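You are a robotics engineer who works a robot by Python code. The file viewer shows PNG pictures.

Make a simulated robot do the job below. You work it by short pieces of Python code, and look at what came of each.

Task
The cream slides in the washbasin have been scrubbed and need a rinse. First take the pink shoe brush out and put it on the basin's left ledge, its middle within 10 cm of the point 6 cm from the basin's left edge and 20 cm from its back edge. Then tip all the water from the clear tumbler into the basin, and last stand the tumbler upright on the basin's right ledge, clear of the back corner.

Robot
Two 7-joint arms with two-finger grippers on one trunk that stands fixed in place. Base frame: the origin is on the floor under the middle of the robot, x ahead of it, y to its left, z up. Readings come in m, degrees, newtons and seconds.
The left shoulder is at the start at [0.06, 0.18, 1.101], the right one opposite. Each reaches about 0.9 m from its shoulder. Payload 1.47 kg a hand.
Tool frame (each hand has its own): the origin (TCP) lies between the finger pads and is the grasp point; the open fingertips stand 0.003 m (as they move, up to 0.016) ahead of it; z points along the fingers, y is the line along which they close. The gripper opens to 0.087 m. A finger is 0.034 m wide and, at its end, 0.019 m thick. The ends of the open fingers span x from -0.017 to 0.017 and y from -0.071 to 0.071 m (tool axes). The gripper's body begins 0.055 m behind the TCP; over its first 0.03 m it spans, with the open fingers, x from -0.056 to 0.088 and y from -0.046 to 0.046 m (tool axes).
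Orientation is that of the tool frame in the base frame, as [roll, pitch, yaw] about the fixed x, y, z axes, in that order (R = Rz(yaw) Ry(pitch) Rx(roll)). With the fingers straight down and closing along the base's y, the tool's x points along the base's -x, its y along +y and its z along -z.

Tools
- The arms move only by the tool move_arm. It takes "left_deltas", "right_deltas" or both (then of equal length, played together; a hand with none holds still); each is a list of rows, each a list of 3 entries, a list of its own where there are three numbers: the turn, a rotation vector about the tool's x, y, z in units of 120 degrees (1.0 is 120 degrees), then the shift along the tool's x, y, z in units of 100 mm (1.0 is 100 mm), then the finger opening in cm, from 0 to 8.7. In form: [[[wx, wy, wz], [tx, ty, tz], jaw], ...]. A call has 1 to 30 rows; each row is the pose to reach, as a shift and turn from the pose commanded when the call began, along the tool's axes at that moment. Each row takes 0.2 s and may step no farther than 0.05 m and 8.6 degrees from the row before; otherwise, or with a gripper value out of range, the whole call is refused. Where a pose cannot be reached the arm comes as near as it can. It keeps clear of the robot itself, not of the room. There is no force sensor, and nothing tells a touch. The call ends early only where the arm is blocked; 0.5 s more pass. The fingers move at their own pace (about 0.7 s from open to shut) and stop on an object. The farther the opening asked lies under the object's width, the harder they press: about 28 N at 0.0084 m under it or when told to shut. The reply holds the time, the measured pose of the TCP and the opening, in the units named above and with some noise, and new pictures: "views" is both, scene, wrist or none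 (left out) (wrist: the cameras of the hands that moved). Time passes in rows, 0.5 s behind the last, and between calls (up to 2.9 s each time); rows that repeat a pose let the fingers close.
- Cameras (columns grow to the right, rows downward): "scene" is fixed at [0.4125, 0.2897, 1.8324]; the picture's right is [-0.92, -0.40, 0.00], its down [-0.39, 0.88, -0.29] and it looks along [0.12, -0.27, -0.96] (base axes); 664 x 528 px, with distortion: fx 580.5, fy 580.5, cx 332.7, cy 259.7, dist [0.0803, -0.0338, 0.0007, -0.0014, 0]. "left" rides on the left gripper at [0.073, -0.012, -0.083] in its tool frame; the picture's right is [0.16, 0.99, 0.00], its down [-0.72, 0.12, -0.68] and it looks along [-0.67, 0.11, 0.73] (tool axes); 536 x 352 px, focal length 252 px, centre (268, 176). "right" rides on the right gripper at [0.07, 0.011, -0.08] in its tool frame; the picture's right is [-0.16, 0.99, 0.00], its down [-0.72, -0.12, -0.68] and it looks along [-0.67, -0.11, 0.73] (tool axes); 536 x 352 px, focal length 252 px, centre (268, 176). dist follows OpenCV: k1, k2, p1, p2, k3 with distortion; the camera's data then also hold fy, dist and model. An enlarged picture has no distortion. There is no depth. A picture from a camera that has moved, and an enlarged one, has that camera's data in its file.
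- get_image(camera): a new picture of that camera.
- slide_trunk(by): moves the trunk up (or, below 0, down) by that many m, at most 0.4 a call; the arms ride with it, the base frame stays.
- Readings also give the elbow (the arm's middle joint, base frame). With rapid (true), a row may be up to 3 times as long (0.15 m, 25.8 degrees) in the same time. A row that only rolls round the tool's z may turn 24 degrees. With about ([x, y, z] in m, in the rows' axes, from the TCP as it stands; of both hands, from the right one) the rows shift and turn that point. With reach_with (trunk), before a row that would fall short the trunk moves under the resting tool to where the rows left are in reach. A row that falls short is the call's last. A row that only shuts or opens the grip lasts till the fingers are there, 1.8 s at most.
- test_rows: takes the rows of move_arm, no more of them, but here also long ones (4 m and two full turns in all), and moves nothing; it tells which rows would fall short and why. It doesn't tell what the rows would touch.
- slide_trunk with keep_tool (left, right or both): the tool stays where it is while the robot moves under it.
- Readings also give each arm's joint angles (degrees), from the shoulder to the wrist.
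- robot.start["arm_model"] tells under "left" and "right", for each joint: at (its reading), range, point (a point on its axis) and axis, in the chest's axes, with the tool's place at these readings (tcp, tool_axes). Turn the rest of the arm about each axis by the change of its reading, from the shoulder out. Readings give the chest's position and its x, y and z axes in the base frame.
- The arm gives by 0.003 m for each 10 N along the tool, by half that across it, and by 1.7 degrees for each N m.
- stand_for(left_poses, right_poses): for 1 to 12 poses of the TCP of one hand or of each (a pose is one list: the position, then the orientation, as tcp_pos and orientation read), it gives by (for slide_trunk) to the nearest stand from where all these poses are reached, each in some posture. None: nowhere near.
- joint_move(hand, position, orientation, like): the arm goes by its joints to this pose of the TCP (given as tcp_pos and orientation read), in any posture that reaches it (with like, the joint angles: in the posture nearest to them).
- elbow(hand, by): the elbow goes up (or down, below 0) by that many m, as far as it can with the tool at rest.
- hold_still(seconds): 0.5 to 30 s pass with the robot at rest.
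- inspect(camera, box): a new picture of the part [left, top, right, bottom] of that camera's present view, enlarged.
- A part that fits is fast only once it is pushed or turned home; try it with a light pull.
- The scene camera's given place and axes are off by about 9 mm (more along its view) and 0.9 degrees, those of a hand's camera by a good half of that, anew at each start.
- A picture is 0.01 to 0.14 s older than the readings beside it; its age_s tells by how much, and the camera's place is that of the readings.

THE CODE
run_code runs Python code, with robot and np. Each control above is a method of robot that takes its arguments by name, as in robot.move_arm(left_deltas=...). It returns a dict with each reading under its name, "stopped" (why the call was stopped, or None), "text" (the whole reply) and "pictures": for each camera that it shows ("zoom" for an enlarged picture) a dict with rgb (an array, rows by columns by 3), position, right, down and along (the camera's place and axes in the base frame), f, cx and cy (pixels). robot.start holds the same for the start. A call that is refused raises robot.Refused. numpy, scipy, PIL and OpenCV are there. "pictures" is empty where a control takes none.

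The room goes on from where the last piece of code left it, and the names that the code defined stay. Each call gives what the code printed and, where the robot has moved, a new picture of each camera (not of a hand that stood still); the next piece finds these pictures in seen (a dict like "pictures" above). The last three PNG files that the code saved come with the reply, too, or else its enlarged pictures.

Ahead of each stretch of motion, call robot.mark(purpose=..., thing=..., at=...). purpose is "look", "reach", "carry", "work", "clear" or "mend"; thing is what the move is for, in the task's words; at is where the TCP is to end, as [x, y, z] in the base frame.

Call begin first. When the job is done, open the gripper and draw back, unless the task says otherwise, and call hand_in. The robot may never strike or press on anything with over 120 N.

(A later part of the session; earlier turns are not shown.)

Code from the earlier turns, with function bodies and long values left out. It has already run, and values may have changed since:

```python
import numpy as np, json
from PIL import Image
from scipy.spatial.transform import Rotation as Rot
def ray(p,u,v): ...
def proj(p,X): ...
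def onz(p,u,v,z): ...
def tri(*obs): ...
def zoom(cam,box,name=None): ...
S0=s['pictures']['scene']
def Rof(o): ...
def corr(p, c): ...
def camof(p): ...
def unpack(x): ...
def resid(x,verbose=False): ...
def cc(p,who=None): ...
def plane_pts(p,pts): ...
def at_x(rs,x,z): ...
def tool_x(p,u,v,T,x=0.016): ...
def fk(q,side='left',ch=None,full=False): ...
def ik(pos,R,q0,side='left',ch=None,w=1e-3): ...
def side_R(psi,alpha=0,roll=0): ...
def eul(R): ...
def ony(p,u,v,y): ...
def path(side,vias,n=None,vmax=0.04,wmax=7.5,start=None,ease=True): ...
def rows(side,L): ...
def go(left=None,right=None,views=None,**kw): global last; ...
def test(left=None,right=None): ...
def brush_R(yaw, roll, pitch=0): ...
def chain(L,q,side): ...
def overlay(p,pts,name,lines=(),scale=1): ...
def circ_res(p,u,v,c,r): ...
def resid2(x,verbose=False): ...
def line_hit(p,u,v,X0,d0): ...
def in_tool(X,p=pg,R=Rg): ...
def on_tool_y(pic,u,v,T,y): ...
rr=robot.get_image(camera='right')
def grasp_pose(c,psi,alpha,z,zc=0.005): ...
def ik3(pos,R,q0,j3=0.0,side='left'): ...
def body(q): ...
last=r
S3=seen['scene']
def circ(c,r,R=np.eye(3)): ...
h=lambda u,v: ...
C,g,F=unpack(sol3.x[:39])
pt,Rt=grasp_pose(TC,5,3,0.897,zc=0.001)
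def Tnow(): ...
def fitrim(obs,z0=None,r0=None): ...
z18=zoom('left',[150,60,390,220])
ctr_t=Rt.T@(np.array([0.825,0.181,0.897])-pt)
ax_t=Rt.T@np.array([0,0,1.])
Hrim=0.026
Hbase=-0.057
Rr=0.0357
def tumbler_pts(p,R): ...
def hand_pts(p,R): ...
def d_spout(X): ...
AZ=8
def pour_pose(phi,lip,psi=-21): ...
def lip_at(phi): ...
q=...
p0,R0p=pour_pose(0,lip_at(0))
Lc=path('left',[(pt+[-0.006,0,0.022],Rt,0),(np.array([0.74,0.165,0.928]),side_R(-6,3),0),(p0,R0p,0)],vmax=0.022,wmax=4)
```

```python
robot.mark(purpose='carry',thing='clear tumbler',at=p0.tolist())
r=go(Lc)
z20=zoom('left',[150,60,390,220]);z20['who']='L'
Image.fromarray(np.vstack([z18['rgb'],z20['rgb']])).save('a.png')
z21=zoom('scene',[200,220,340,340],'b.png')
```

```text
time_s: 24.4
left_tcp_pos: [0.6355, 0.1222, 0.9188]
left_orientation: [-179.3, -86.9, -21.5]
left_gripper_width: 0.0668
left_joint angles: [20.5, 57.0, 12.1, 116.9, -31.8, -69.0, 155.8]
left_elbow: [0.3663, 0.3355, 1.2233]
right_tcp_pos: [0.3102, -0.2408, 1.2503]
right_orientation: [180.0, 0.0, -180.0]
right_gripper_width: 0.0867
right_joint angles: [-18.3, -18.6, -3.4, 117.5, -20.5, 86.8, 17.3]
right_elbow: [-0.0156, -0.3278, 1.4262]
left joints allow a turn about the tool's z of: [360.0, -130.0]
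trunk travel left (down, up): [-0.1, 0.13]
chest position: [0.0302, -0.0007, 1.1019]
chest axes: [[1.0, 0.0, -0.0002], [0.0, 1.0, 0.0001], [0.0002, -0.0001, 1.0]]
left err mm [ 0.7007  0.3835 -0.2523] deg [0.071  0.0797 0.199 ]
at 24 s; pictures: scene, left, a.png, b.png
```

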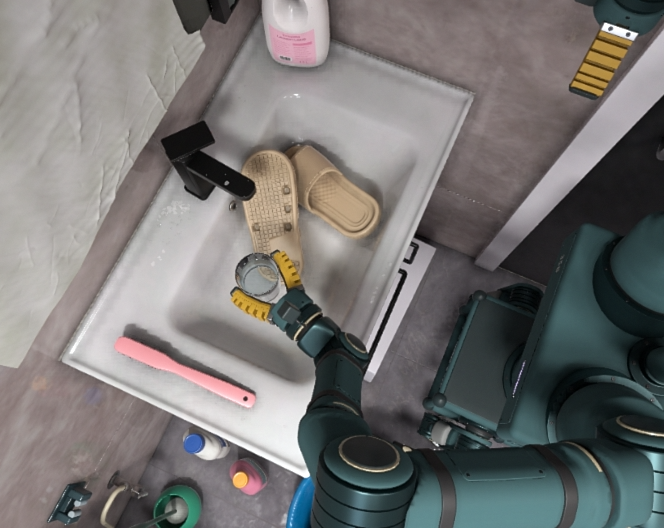

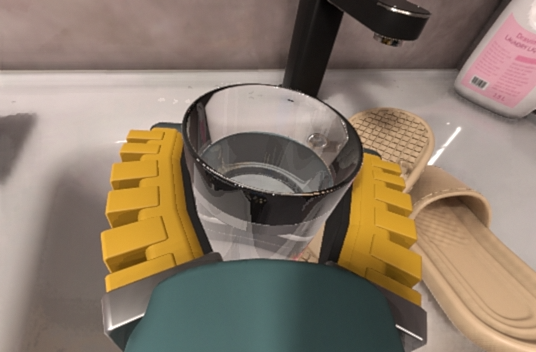

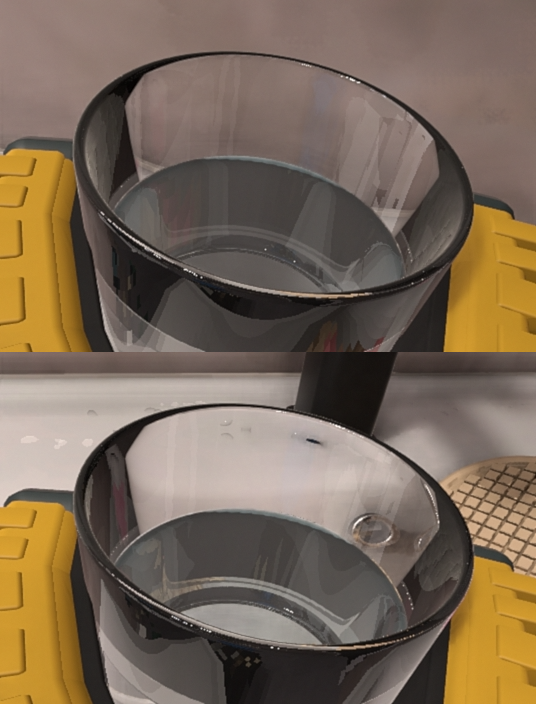

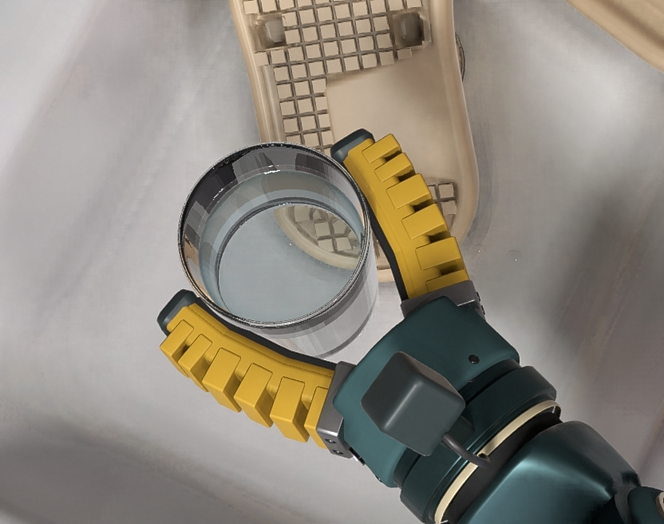

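```python
phis=[3,9,16,23,29,34]+list(np.arange(38,95,4.0))+[99,105,111,116,119,120]
print(len(phis))
Lp=[(*pour_pose(f,lip_at(f)),0) for f in phis]
robot.mark(purpose='work',thing='tip the water from the clear tumbler into the basin',at=Lp[-1][0].tolist())
r=go(Lp)
z22=zoom('left',[120,40,420,260],'a.png')
z23=zoom('scene',[200,190,360,330],'b.png')
```

```text
27
time_s: 30.3
left_tcp_pos: [0.6319, 0.0914, 0.9075]
left_orientation: [-117.6, 31.5, -79.0]
left_gripper_width: 0.0668
left_joint angles: [-43.0, 65.9, -32.5, 110.7, 57.4, -47.7, 47.1]
left_elbow: [0.3275, 0.0164, 1.291]
right_tcp_pos: [0.3102, -0.2406, 1.2504]
right_orientation: [180.0, 0.0, -180.0]
right_gripper_width: 0.0867
right_joint angles: [-18.3, -18.6, -3.4, 117.5, -20.5, 86.8, 17.3]
right_elbow: [-0.0156, -0.3278, 1.4262]
left joints allow a turn about the tool's z of: [300.0, -220.0]
trunk travel left (down, up): [-0.1, 0.13]
chest position: [0.0301, -0.0005, 1.1019]
chest axes: [[1.0, 0.0, -0.0001], [0.0, 1.0, -0.0001], [0.0001, 0.0001, 1.0]]
left err mm [ 0.4079 -0.0254  0.0845] deg [0.0519 0.1584 0.0143]
at 31 s; pictures: scene, left, a.png, b.png
```

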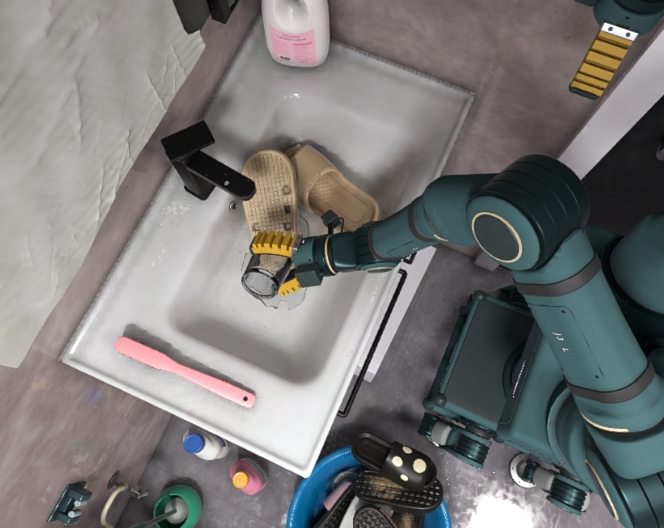

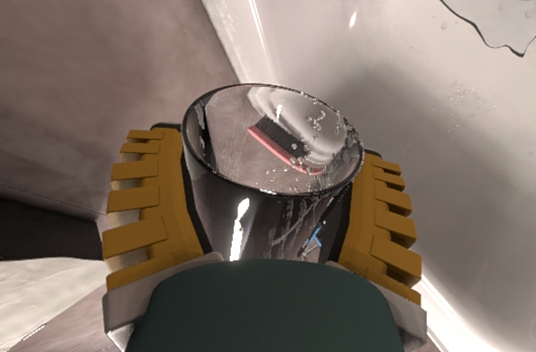

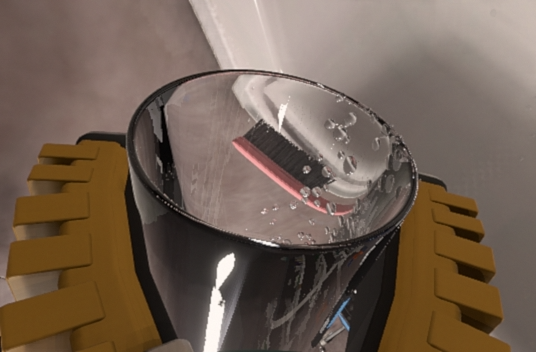

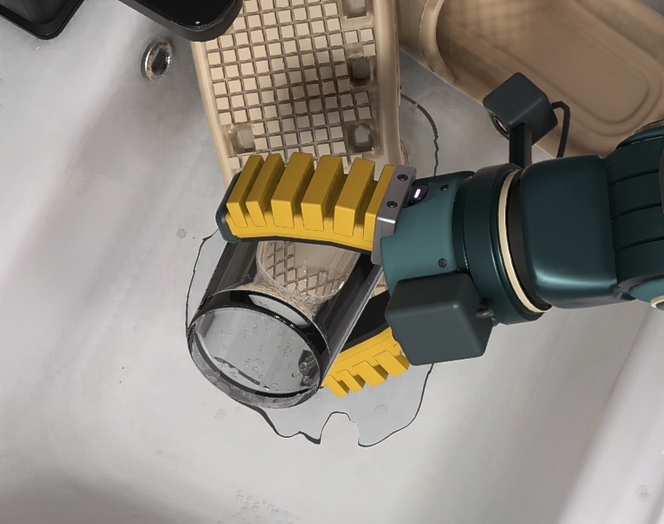

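```python
PC=np.array([0.578,-0.322])
def stand_pose(c,psi,dz=0):
    R=side_R(psi,3);return np.array([c[0],c[1],0.897+dz])-R@ctr_t,R
pf,Rf=stand_pose(PC,-48,0.03)
pA,RA_=pour_pose(70,lip_at(70));
V=[(np.array([0.618,0.08,0.925]),pour_pose(72,lip_at(72))[1],0),(np.array([0.60,0.0,0.945]),Rot.from_euler('z',-5,degrees=True).as_matrix()@pour_pose(22,lip_at(22))[1],0),(np.array([0.583,-0.17,0.95]),side_R(-40,3),0),(pf,Rf,0)]
Lr=path('left',V,vmax=0.036,wmax=7.5)
print(len(Lr));q=np.array(last['left_joint angles'])
for i,(p,R,j) in enumerate(Lr):
    X=np.vstack([tumbler_pts(p,R),hand_pts(p,R)]);q,e=ik3(p,R,q,np.interp(i,[0,len(Lr)-1],[-30,12]))
    print(i,p.round(3),'tilt',np.degrees(np.arccos((R@ax_t)[2])).round(0),'minz',X[:,2].min().round(3),'sp',d_spout(X).round(3),q.round(0))
test(Lr+[(*stand_pose(PC,-48,0),0)])
```

```text
26
0 [0.631 0.091 0.908] tilt 119.0 minz 0.851 sp 0.04 [-41.  64. -30. 111.  56. -49.  47.]
1 [0.63  0.091 0.909] tilt 114.0 minz 0.852 sp 0.042 [-39.  62. -28. 112.  53. -50.  51.]
2 [0.628 0.091 0.912] tilt 108.0 minz 0.853 sp 0.047 [-37.  60. -27. 114.  49. -49.  58.]
3 [0.626 0.089 0.914] tilt 101.0 minz 0.856 sp 0.051 [-35.  58. -25. 115.  44. -49.  65.]
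4 [0.624 0.088 0.917] tilt 94.0 minz 0.86 sp 0.052 [-33.  56. -23. 117.  39. -48.  73.]
5 [0.622 0.085 0.92 ] tilt 87.0 minz 0.863 sp 0.052 [-31.  54. -22. 118.  33. -48.  81.]
6 [0.62  0.083 0.922] tilt 79.0 minz 0.865 sp 0.051 [-28.  52. -20. 120.  28. -49.  89.]
7 [0.618 0.08  0.925] tilt 72.0 minz 0.867 sp 0.049 [-26.  51. -18. 121.  22. -50.  97.]
8 [0.616 0.076 0.928] tilt 65.0 minz 0.87 sp 0.047 [-24.  50. -17. 122.  16. -51. 105.]
9 [0.614 0.069 0.931] tilt 58.0 minz 0.873 sp 0.044 [-22.  49. -15. 123.  11. -53. 113.]
10 [0.611 0.06  0.934] tilt 50.0 minz 0.872 sp 0.042 [-20.  49. -13. 124.   6. -55. 121.]
11 [0.609 0.048 0.937] tilt 42.0 minz 0.873 sp 0.042 [-18.  49. -12. 124.   2. -58. 129.]
12 [0.606 0.035 0.94 ] tilt 35.0 minz 0.875 sp 0.045 [-17.  50. -10. 124.  -2. -61. 135.]
13 [0.603 0.02  0.943] tilt 29.0 minz 0.877 sp 0.048 [-16.  51.  -8. 124.  -5. -63. 141.]
14 [0.601 0.004 0.945] tilt 23.0 minz 0.879 sp 0.051 [-15.  52.  -6. 124.  -8. -66. 146.]
15 [ 0.597 -0.018  0.946] tilt 18.0 minz 0.882 sp 0.055 [-15.  54.  -5. 123. -10. -68. 150.]
16 [ 0.594 -0.048  0.948] tilt 13.0 minz 0.885 sp 0.057 [-16.  56.  -3. 121. -12. -69. 154.]
17 [ 0.59  -0.085  0.949] tilt 8.0 minz 0.888 sp 0.063 [-17.  58.  -1. 119. -14. -70. 158.]
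18 [ 0.586 -0.124  0.95 ] tilt 3.0 minz 0.891 sp 0.086 [-19.  61.   0. 115. -15. -70. 161.]
19 [ 0.584 -0.161  0.95 ] tilt 0.0 minz 0.893 sp 0.118 [-21.  64.   2. 112. -15. -70. 163.]
20 [ 0.582 -0.195  0.949] tilt 1.0 minz 0.892 sp 0.143 [-23.  66.   4. 108. -14. -68. 163.]
21 [ 0.58  -0.228  0.946] tilt 2.0 minz 0.888 sp 0.17 [-24.  69.   5. 104. -14. -66. 163.]
22 [ 0.578 -0.261  0.94 ] tilt 2.0 minz 0.882 sp 0.199 [-26.  72.   7.  99. -14. -64. 163.]
23 [ 0.577 -0.293  0.933] tilt 1.0 minz 0.876 sp 0.228 [-27.  75.   9.  94. -14. -61. 161.]
24 [ 0.577 -0.313  0.929] tilt 0.0 minz 0.871 sp 0.247 [-27.  77.  10.  91. -14. -58. 159.]
25 [ 0.577 -0.32   0.927] tilt 0.0 minz 0.87 sp 0.254 [-26.  78.  12.  89. -14. -57. 157.]
every row is in reach
at 31 s; pictures: scene
```

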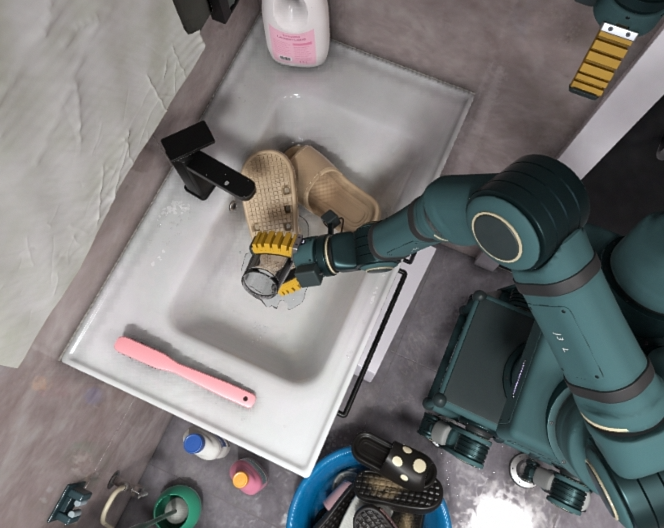

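```python
robot.mark(purpose='carry',thing='clear tumbler',at=stand_pose(PC,-48,0)[0].tolist())
r=go(Lr)
z24=zoom('left',[150,60,390,220]);z24['who']='L'
Image.fromarray(np.vstack([z18['rgb'],z24['rgb']])).save('a.png')
z25=zoom('scene',[330,20,490,170],'b.png')
z26=zoom('right',[190,80,350,230],'c.png');z26['who']='R'
```

```text
time_s: 37.1
left_tcp_pos: [0.5764, -0.3199, 0.9265]
left_orientation: [-179.0, -87.0, -49.1]
left_gripper_width: 0.0668
left_joint angles: [-18.9, 80.7, 21.6, 89.2, -16.6, -55.0, 147.7]
left_elbow: [0.4024, 0.0632, 1.168]
right_tcp_pos: [0.3102, -0.2407, 1.2504]
right_orientation: [180.0, 0.0, -180.0]
right_gripper_width: 0.0867
right_joint angles: [-18.3, -18.6, -3.4, 117.5, -20.5, 86.8, 17.3]
right_elbow: [-0.0156, -0.3278, 1.4262]
left joints allow a turn about the tool's z of: [210.0, -90.0]
trunk travel left (down, up): [-0.1, 0.13]
chest position: [0.0301, -0.0006, 1.1019]
chest axes: [[1.0, -0.0001, -0.0001], [0.0001, 1.0, 0.0], [0.0001, 0.0, 1.0]]
left err mm [-0.2757 -0.2178 -0.5523] deg [ 0.0346 -0.0392 -0.1014]
at 37 s; pictures: scene, left, a.png, b.png, c.png
```

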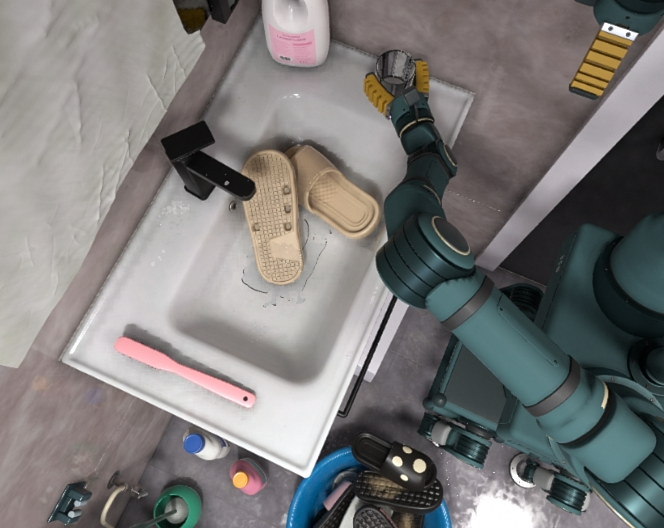

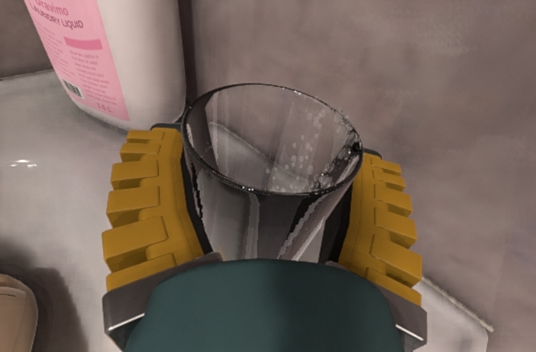

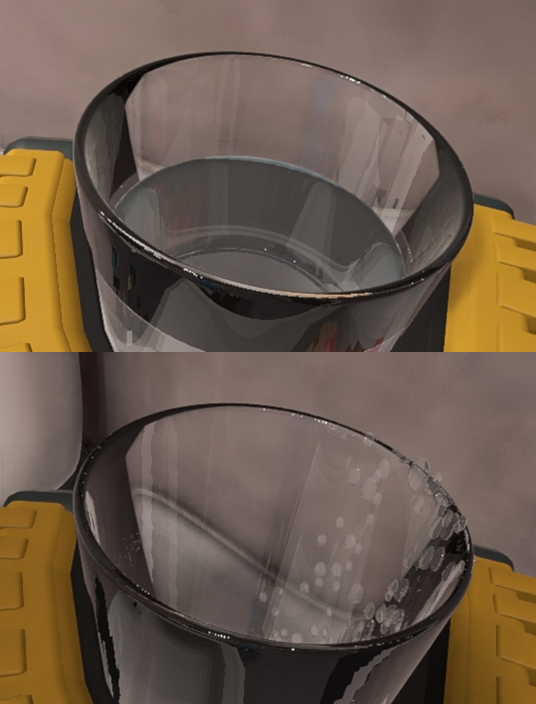

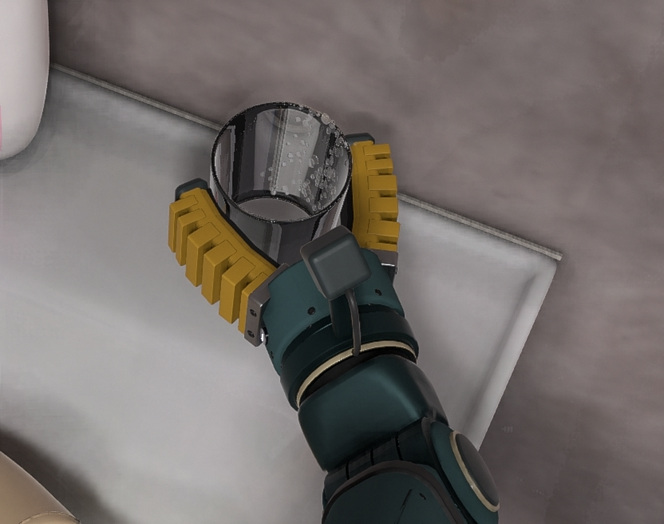

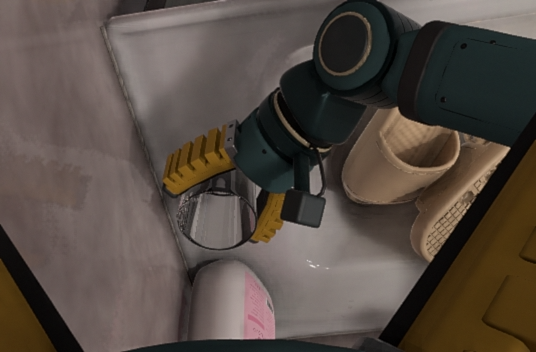

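```python
rp=rr['pictures']['right'];rp['who']='R'
fp=[circ([*PC,0.84],0.031),[[0.45,-0.27,0.84],[0.88,-0.27,0.84]],[[0.45,0.255,0.84],[0.88,0.255,0.84]]]
def enh(p,lo,hi):
    q=dict(p);q['rgb']=np.clip((p['rgb'].astype(float)-lo)*255/(hi-lo),0,255).astype(np.uint8);return q
overlay(enh(rp,50,170),[],'a.png',lines=fp,scale=2)
overlay(enh(S3,80,200),[],'b.png',lines=fp,scale=2)
```

```text
at 37 s; pictures: a.png, b.png
```

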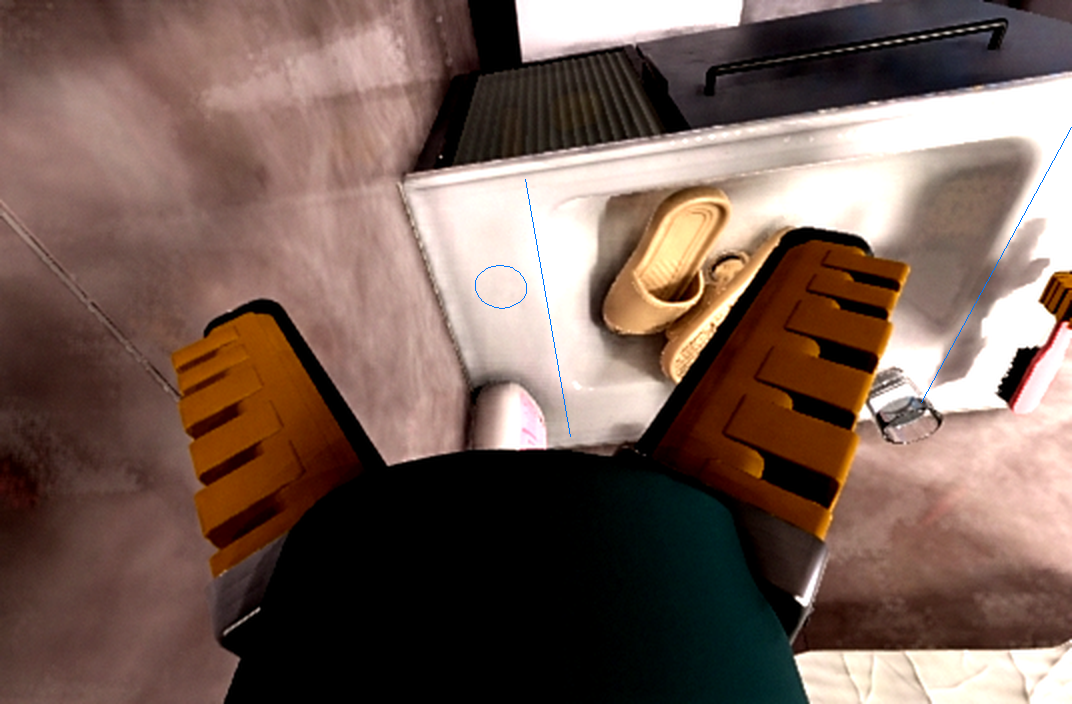

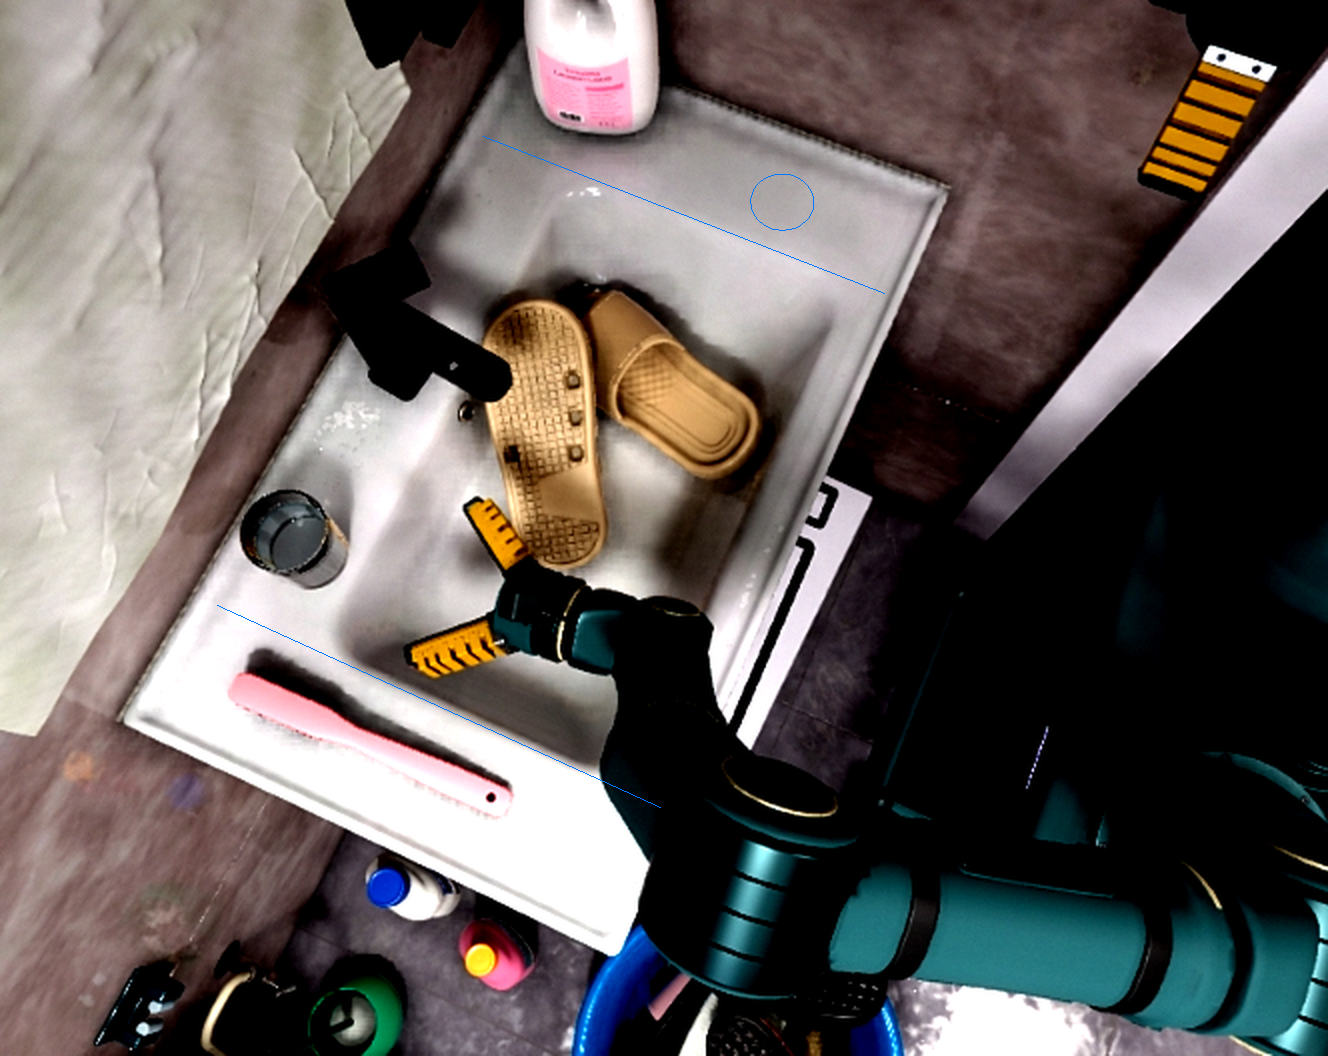

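```python
pf0,Rf=stand_pose(PC,-48,-0.001)
robot.mark(purpose='carry',thing='clear tumbler',at=pf0.tolist())
r=go(path('left',[(pf0,Rf,0)],n=5))
z27=zoom('left',[150,60,390,220]);z27['who']='L'
Image.fromarray(np.vstack([z24['rgb'],z27['rgb']])).save('a.png')
z28=zoom('right',[215,130,315,210],'b.png')
```

```text
time_s: 38.3
left_tcp_pos: [0.5759, -0.3195, 0.8967]
left_orientation: [179.1, -87.1, -47.0]
left_gripper_width: 0.0668
left_joint angles: [-18.1, 84.6, 21.3, 86.6, -19.0, -55.9, 148.2]
left_elbow: [0.4054, 0.0583, 1.1439]
right_tcp_pos: [0.3099, -0.2405, 1.2506]
right_orientation: [180.0, 0.0, -180.0]
right_gripper_width: 0.0867
right_joint angles: [-18.3, -18.6, -3.4, 117.5, -20.5, 86.8, 17.3]
right_elbow: [-0.0156, -0.3278, 1.4262]
left joints allow a turn about the tool's z of: [210.0, -90.0]
trunk travel left (down, up): [-0.1, 0.13]
chest position: [0.0298, -0.0005, 1.1019]
chest axes: [[1.0, 0.0, 0.0002], [0.0, 1.0, -0.0002], [-0.0002, 0.0002, 1.0]]
left err mm [-0.7757  0.1822  0.6477] deg [-0.105  -0.0334  0.1012]
at 38 s; pictures: scene, left, a.png, b.png
```

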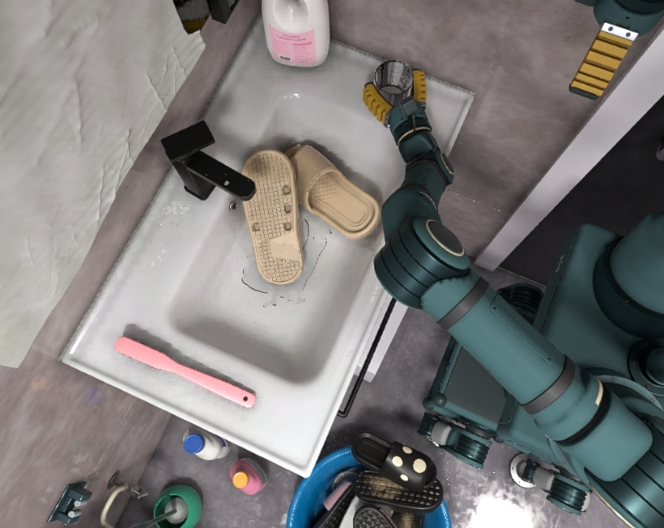

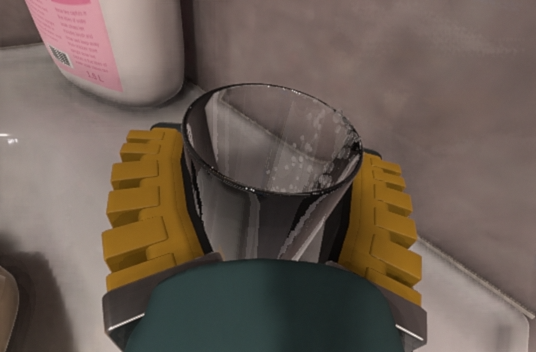

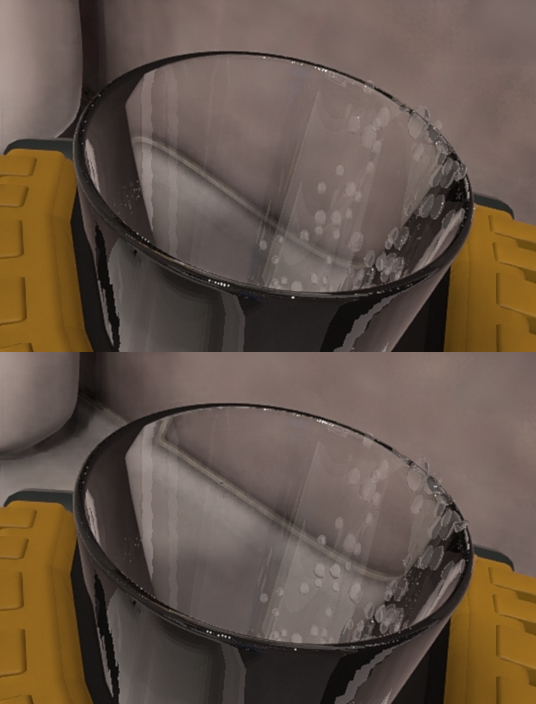

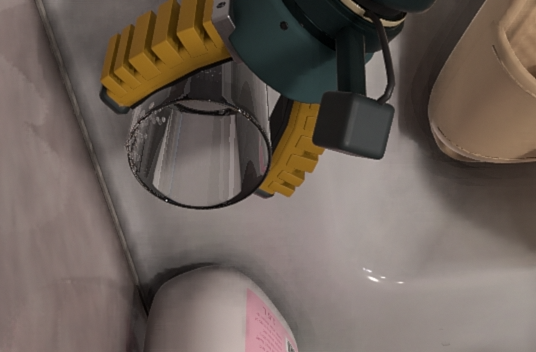

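```python
pe=np.array([0.515,-0.18,1.0])
robot.mark(purpose='clear',thing='clear tumbler',at=pe.tolist())
Lx=[(pf0,Rf,8.7)]+path('left',[(pf0-0.05*Rf[:,2]+[0,0,0.014],side_R(-48,4),8.7),(pe,side_R(-42,14),8.7)],start=(pf0,Rf,8.7),n=9)
test(Lx)
r=go(Lx)
z29=zoom('scene',[340,30,450,130],'a.png')
z30=zoom('left',[170,0,370,150],'b.png');z30['who']='L'
S9=seen['scene']
d=np.abs(S9['rgb'].astype(int)-S0['rgb'].astype(int)).sum(2)
Image.fromarray(np.hstack([S0['rgb'][:300,130:420],S9['rgb'][:300,130:420]])).resize((1160,600)).save('c.png')
```

```text
every row is in reach
time_s: 41.4
left_tcp_pos: [0.5145, -0.1804, 0.9996]
left_orientation: [-179.4, -76.3, -42.5]
left_gripper_width: 0.0871
left_joint angles: [-12.5, 54.4, 22.4, 123.7, -0.7, -57.7, 143.1]
left_elbow: [0.3656, 0.1661, 1.3008]
right_tcp_pos: [0.31, -0.2407, 1.2504]
right_orientation: [180.0, 0.0, -180.0]
right_gripper_width: 0.0867
right_joint angles: [-18.3, -18.6, -3.4, 117.6, -20.5, 86.6, 17.3]
right_elbow: [-0.0175, -0.3295, 1.4266]
left joints allow a turn about the tool's z of: [250.0, -120.0]
trunk travel left (down, up): [-0.1, 0.13]
chest position: [0.0304, -0.0003, 1.1002]
chest axes: [[1.0, 0.0, 0.0001], [0.0, 1.0, 0.0001], [-0.0001, -0.0001, 1.0]]
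left err mm [-0.5 -0.4 -0.4] deg [-0.0954 -0.3186  0.0826]
at 41 s; pictures: scene, left, a.png, b.png, c.png
```

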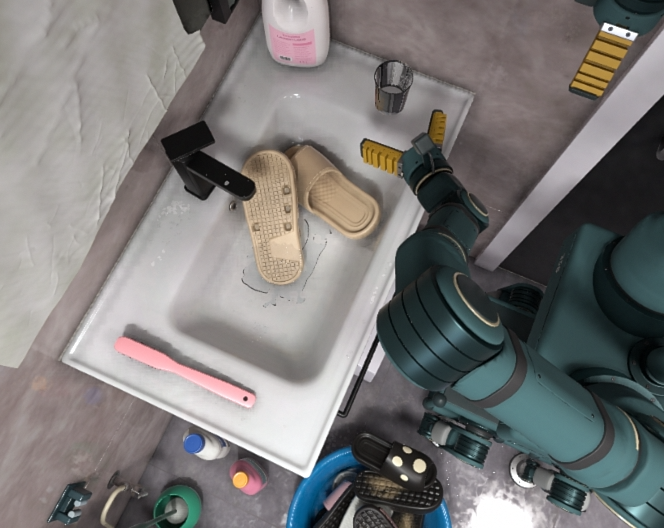

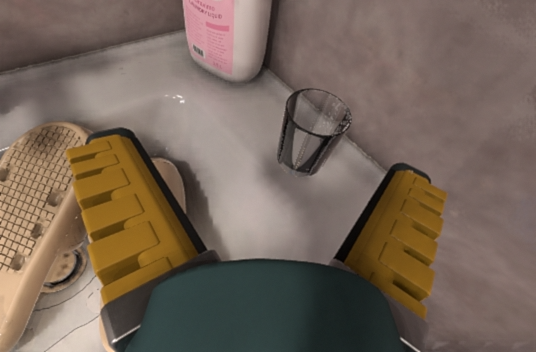

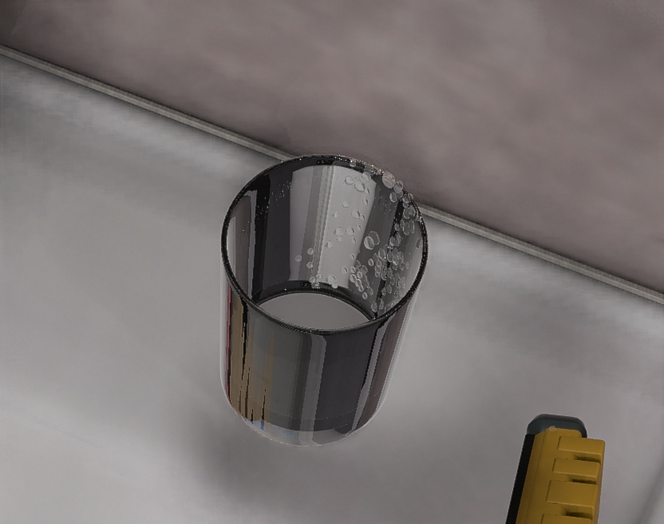

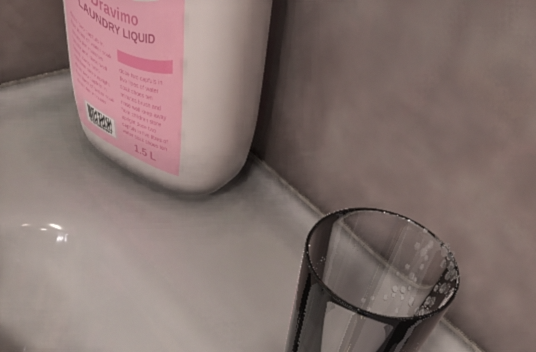

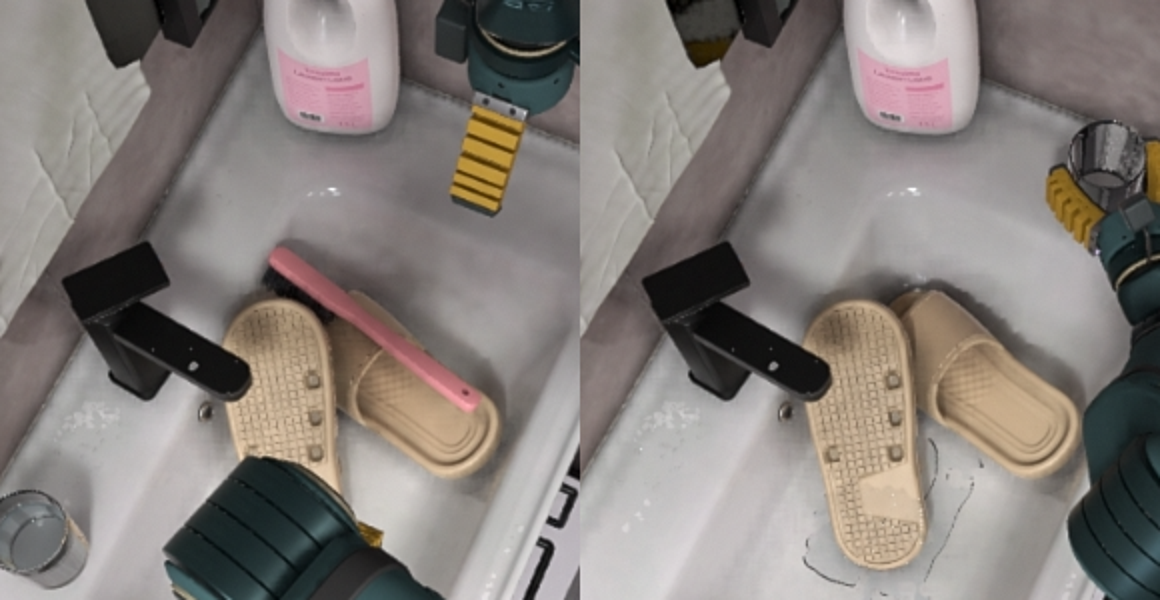

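```python
Sf=seen['scene']
zb=zoom('scene',[50,310,280,440],'a.png')
tip=onz(cc(Sf),115,343,0.884);end=onz(cc(Sf),256,404,0.848);mid=(tip+end)/2
print('brush',tip,end,mid,'off target',np.linalg.norm(mid[:2]-[0.897-0.2,0.374-0.06]))
print('tumbler rim',fitrim([(z29,221,245),(z29,325,155),(z29,428,243),(z29,325,334)],0.0005))
```

```text
brush [0.8141 0.3118 0.884 ] [0.5623 0.3067 0.848 ] [0.6882 0.3092 0.866 ] off target 0.010026851448138807
tumbler rim (array([ 0.7413, -0.8091,  0.9246, -0.5195]), array([ -6. ,  59.7,   5.9, -57.5,   3.7,  -0.6]))
at 41 s; pictures: a.png
```

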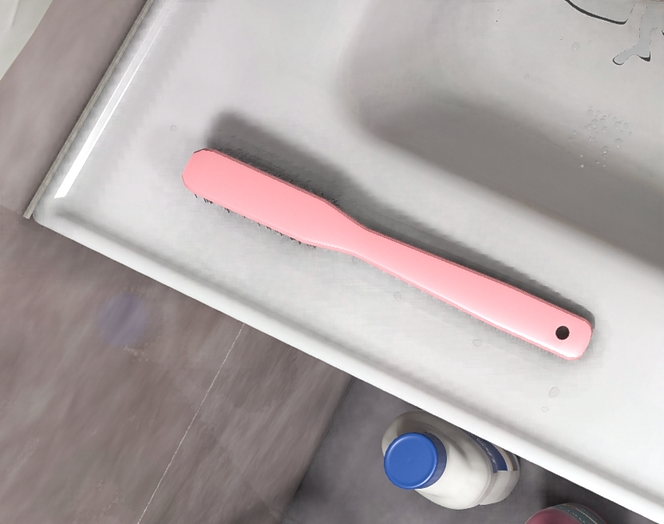

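```python
print(tri((cc(z29),325,244),(cc(z30),383,263)),onz(cc(z29),325,244,0.923))
overlay(z29,[],'a.png',lines=[circ([*PC,0.923],0.0357),circ([*PC,0.84],0.031)])
```

```text
(array([ 0.5772, -0.319 ,  0.9232]), [0.0009, 0.0009]) [ 0.5778 -0.3184  0.923 ]
at 41 s; pictures: a.png
```

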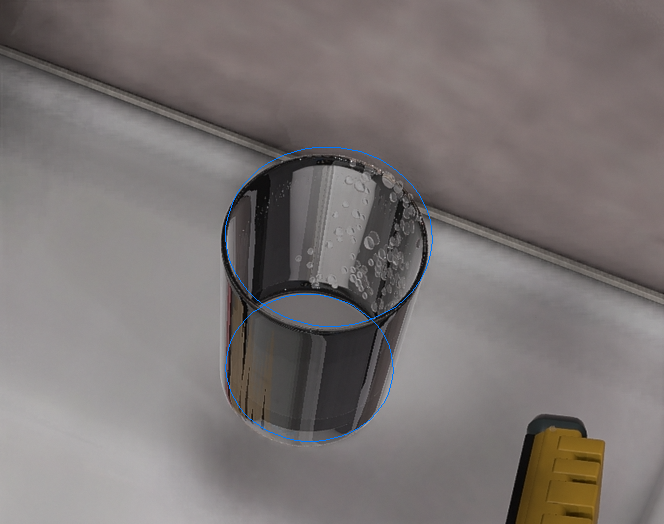

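Request:
hand_in()

```text
Handed in.
```

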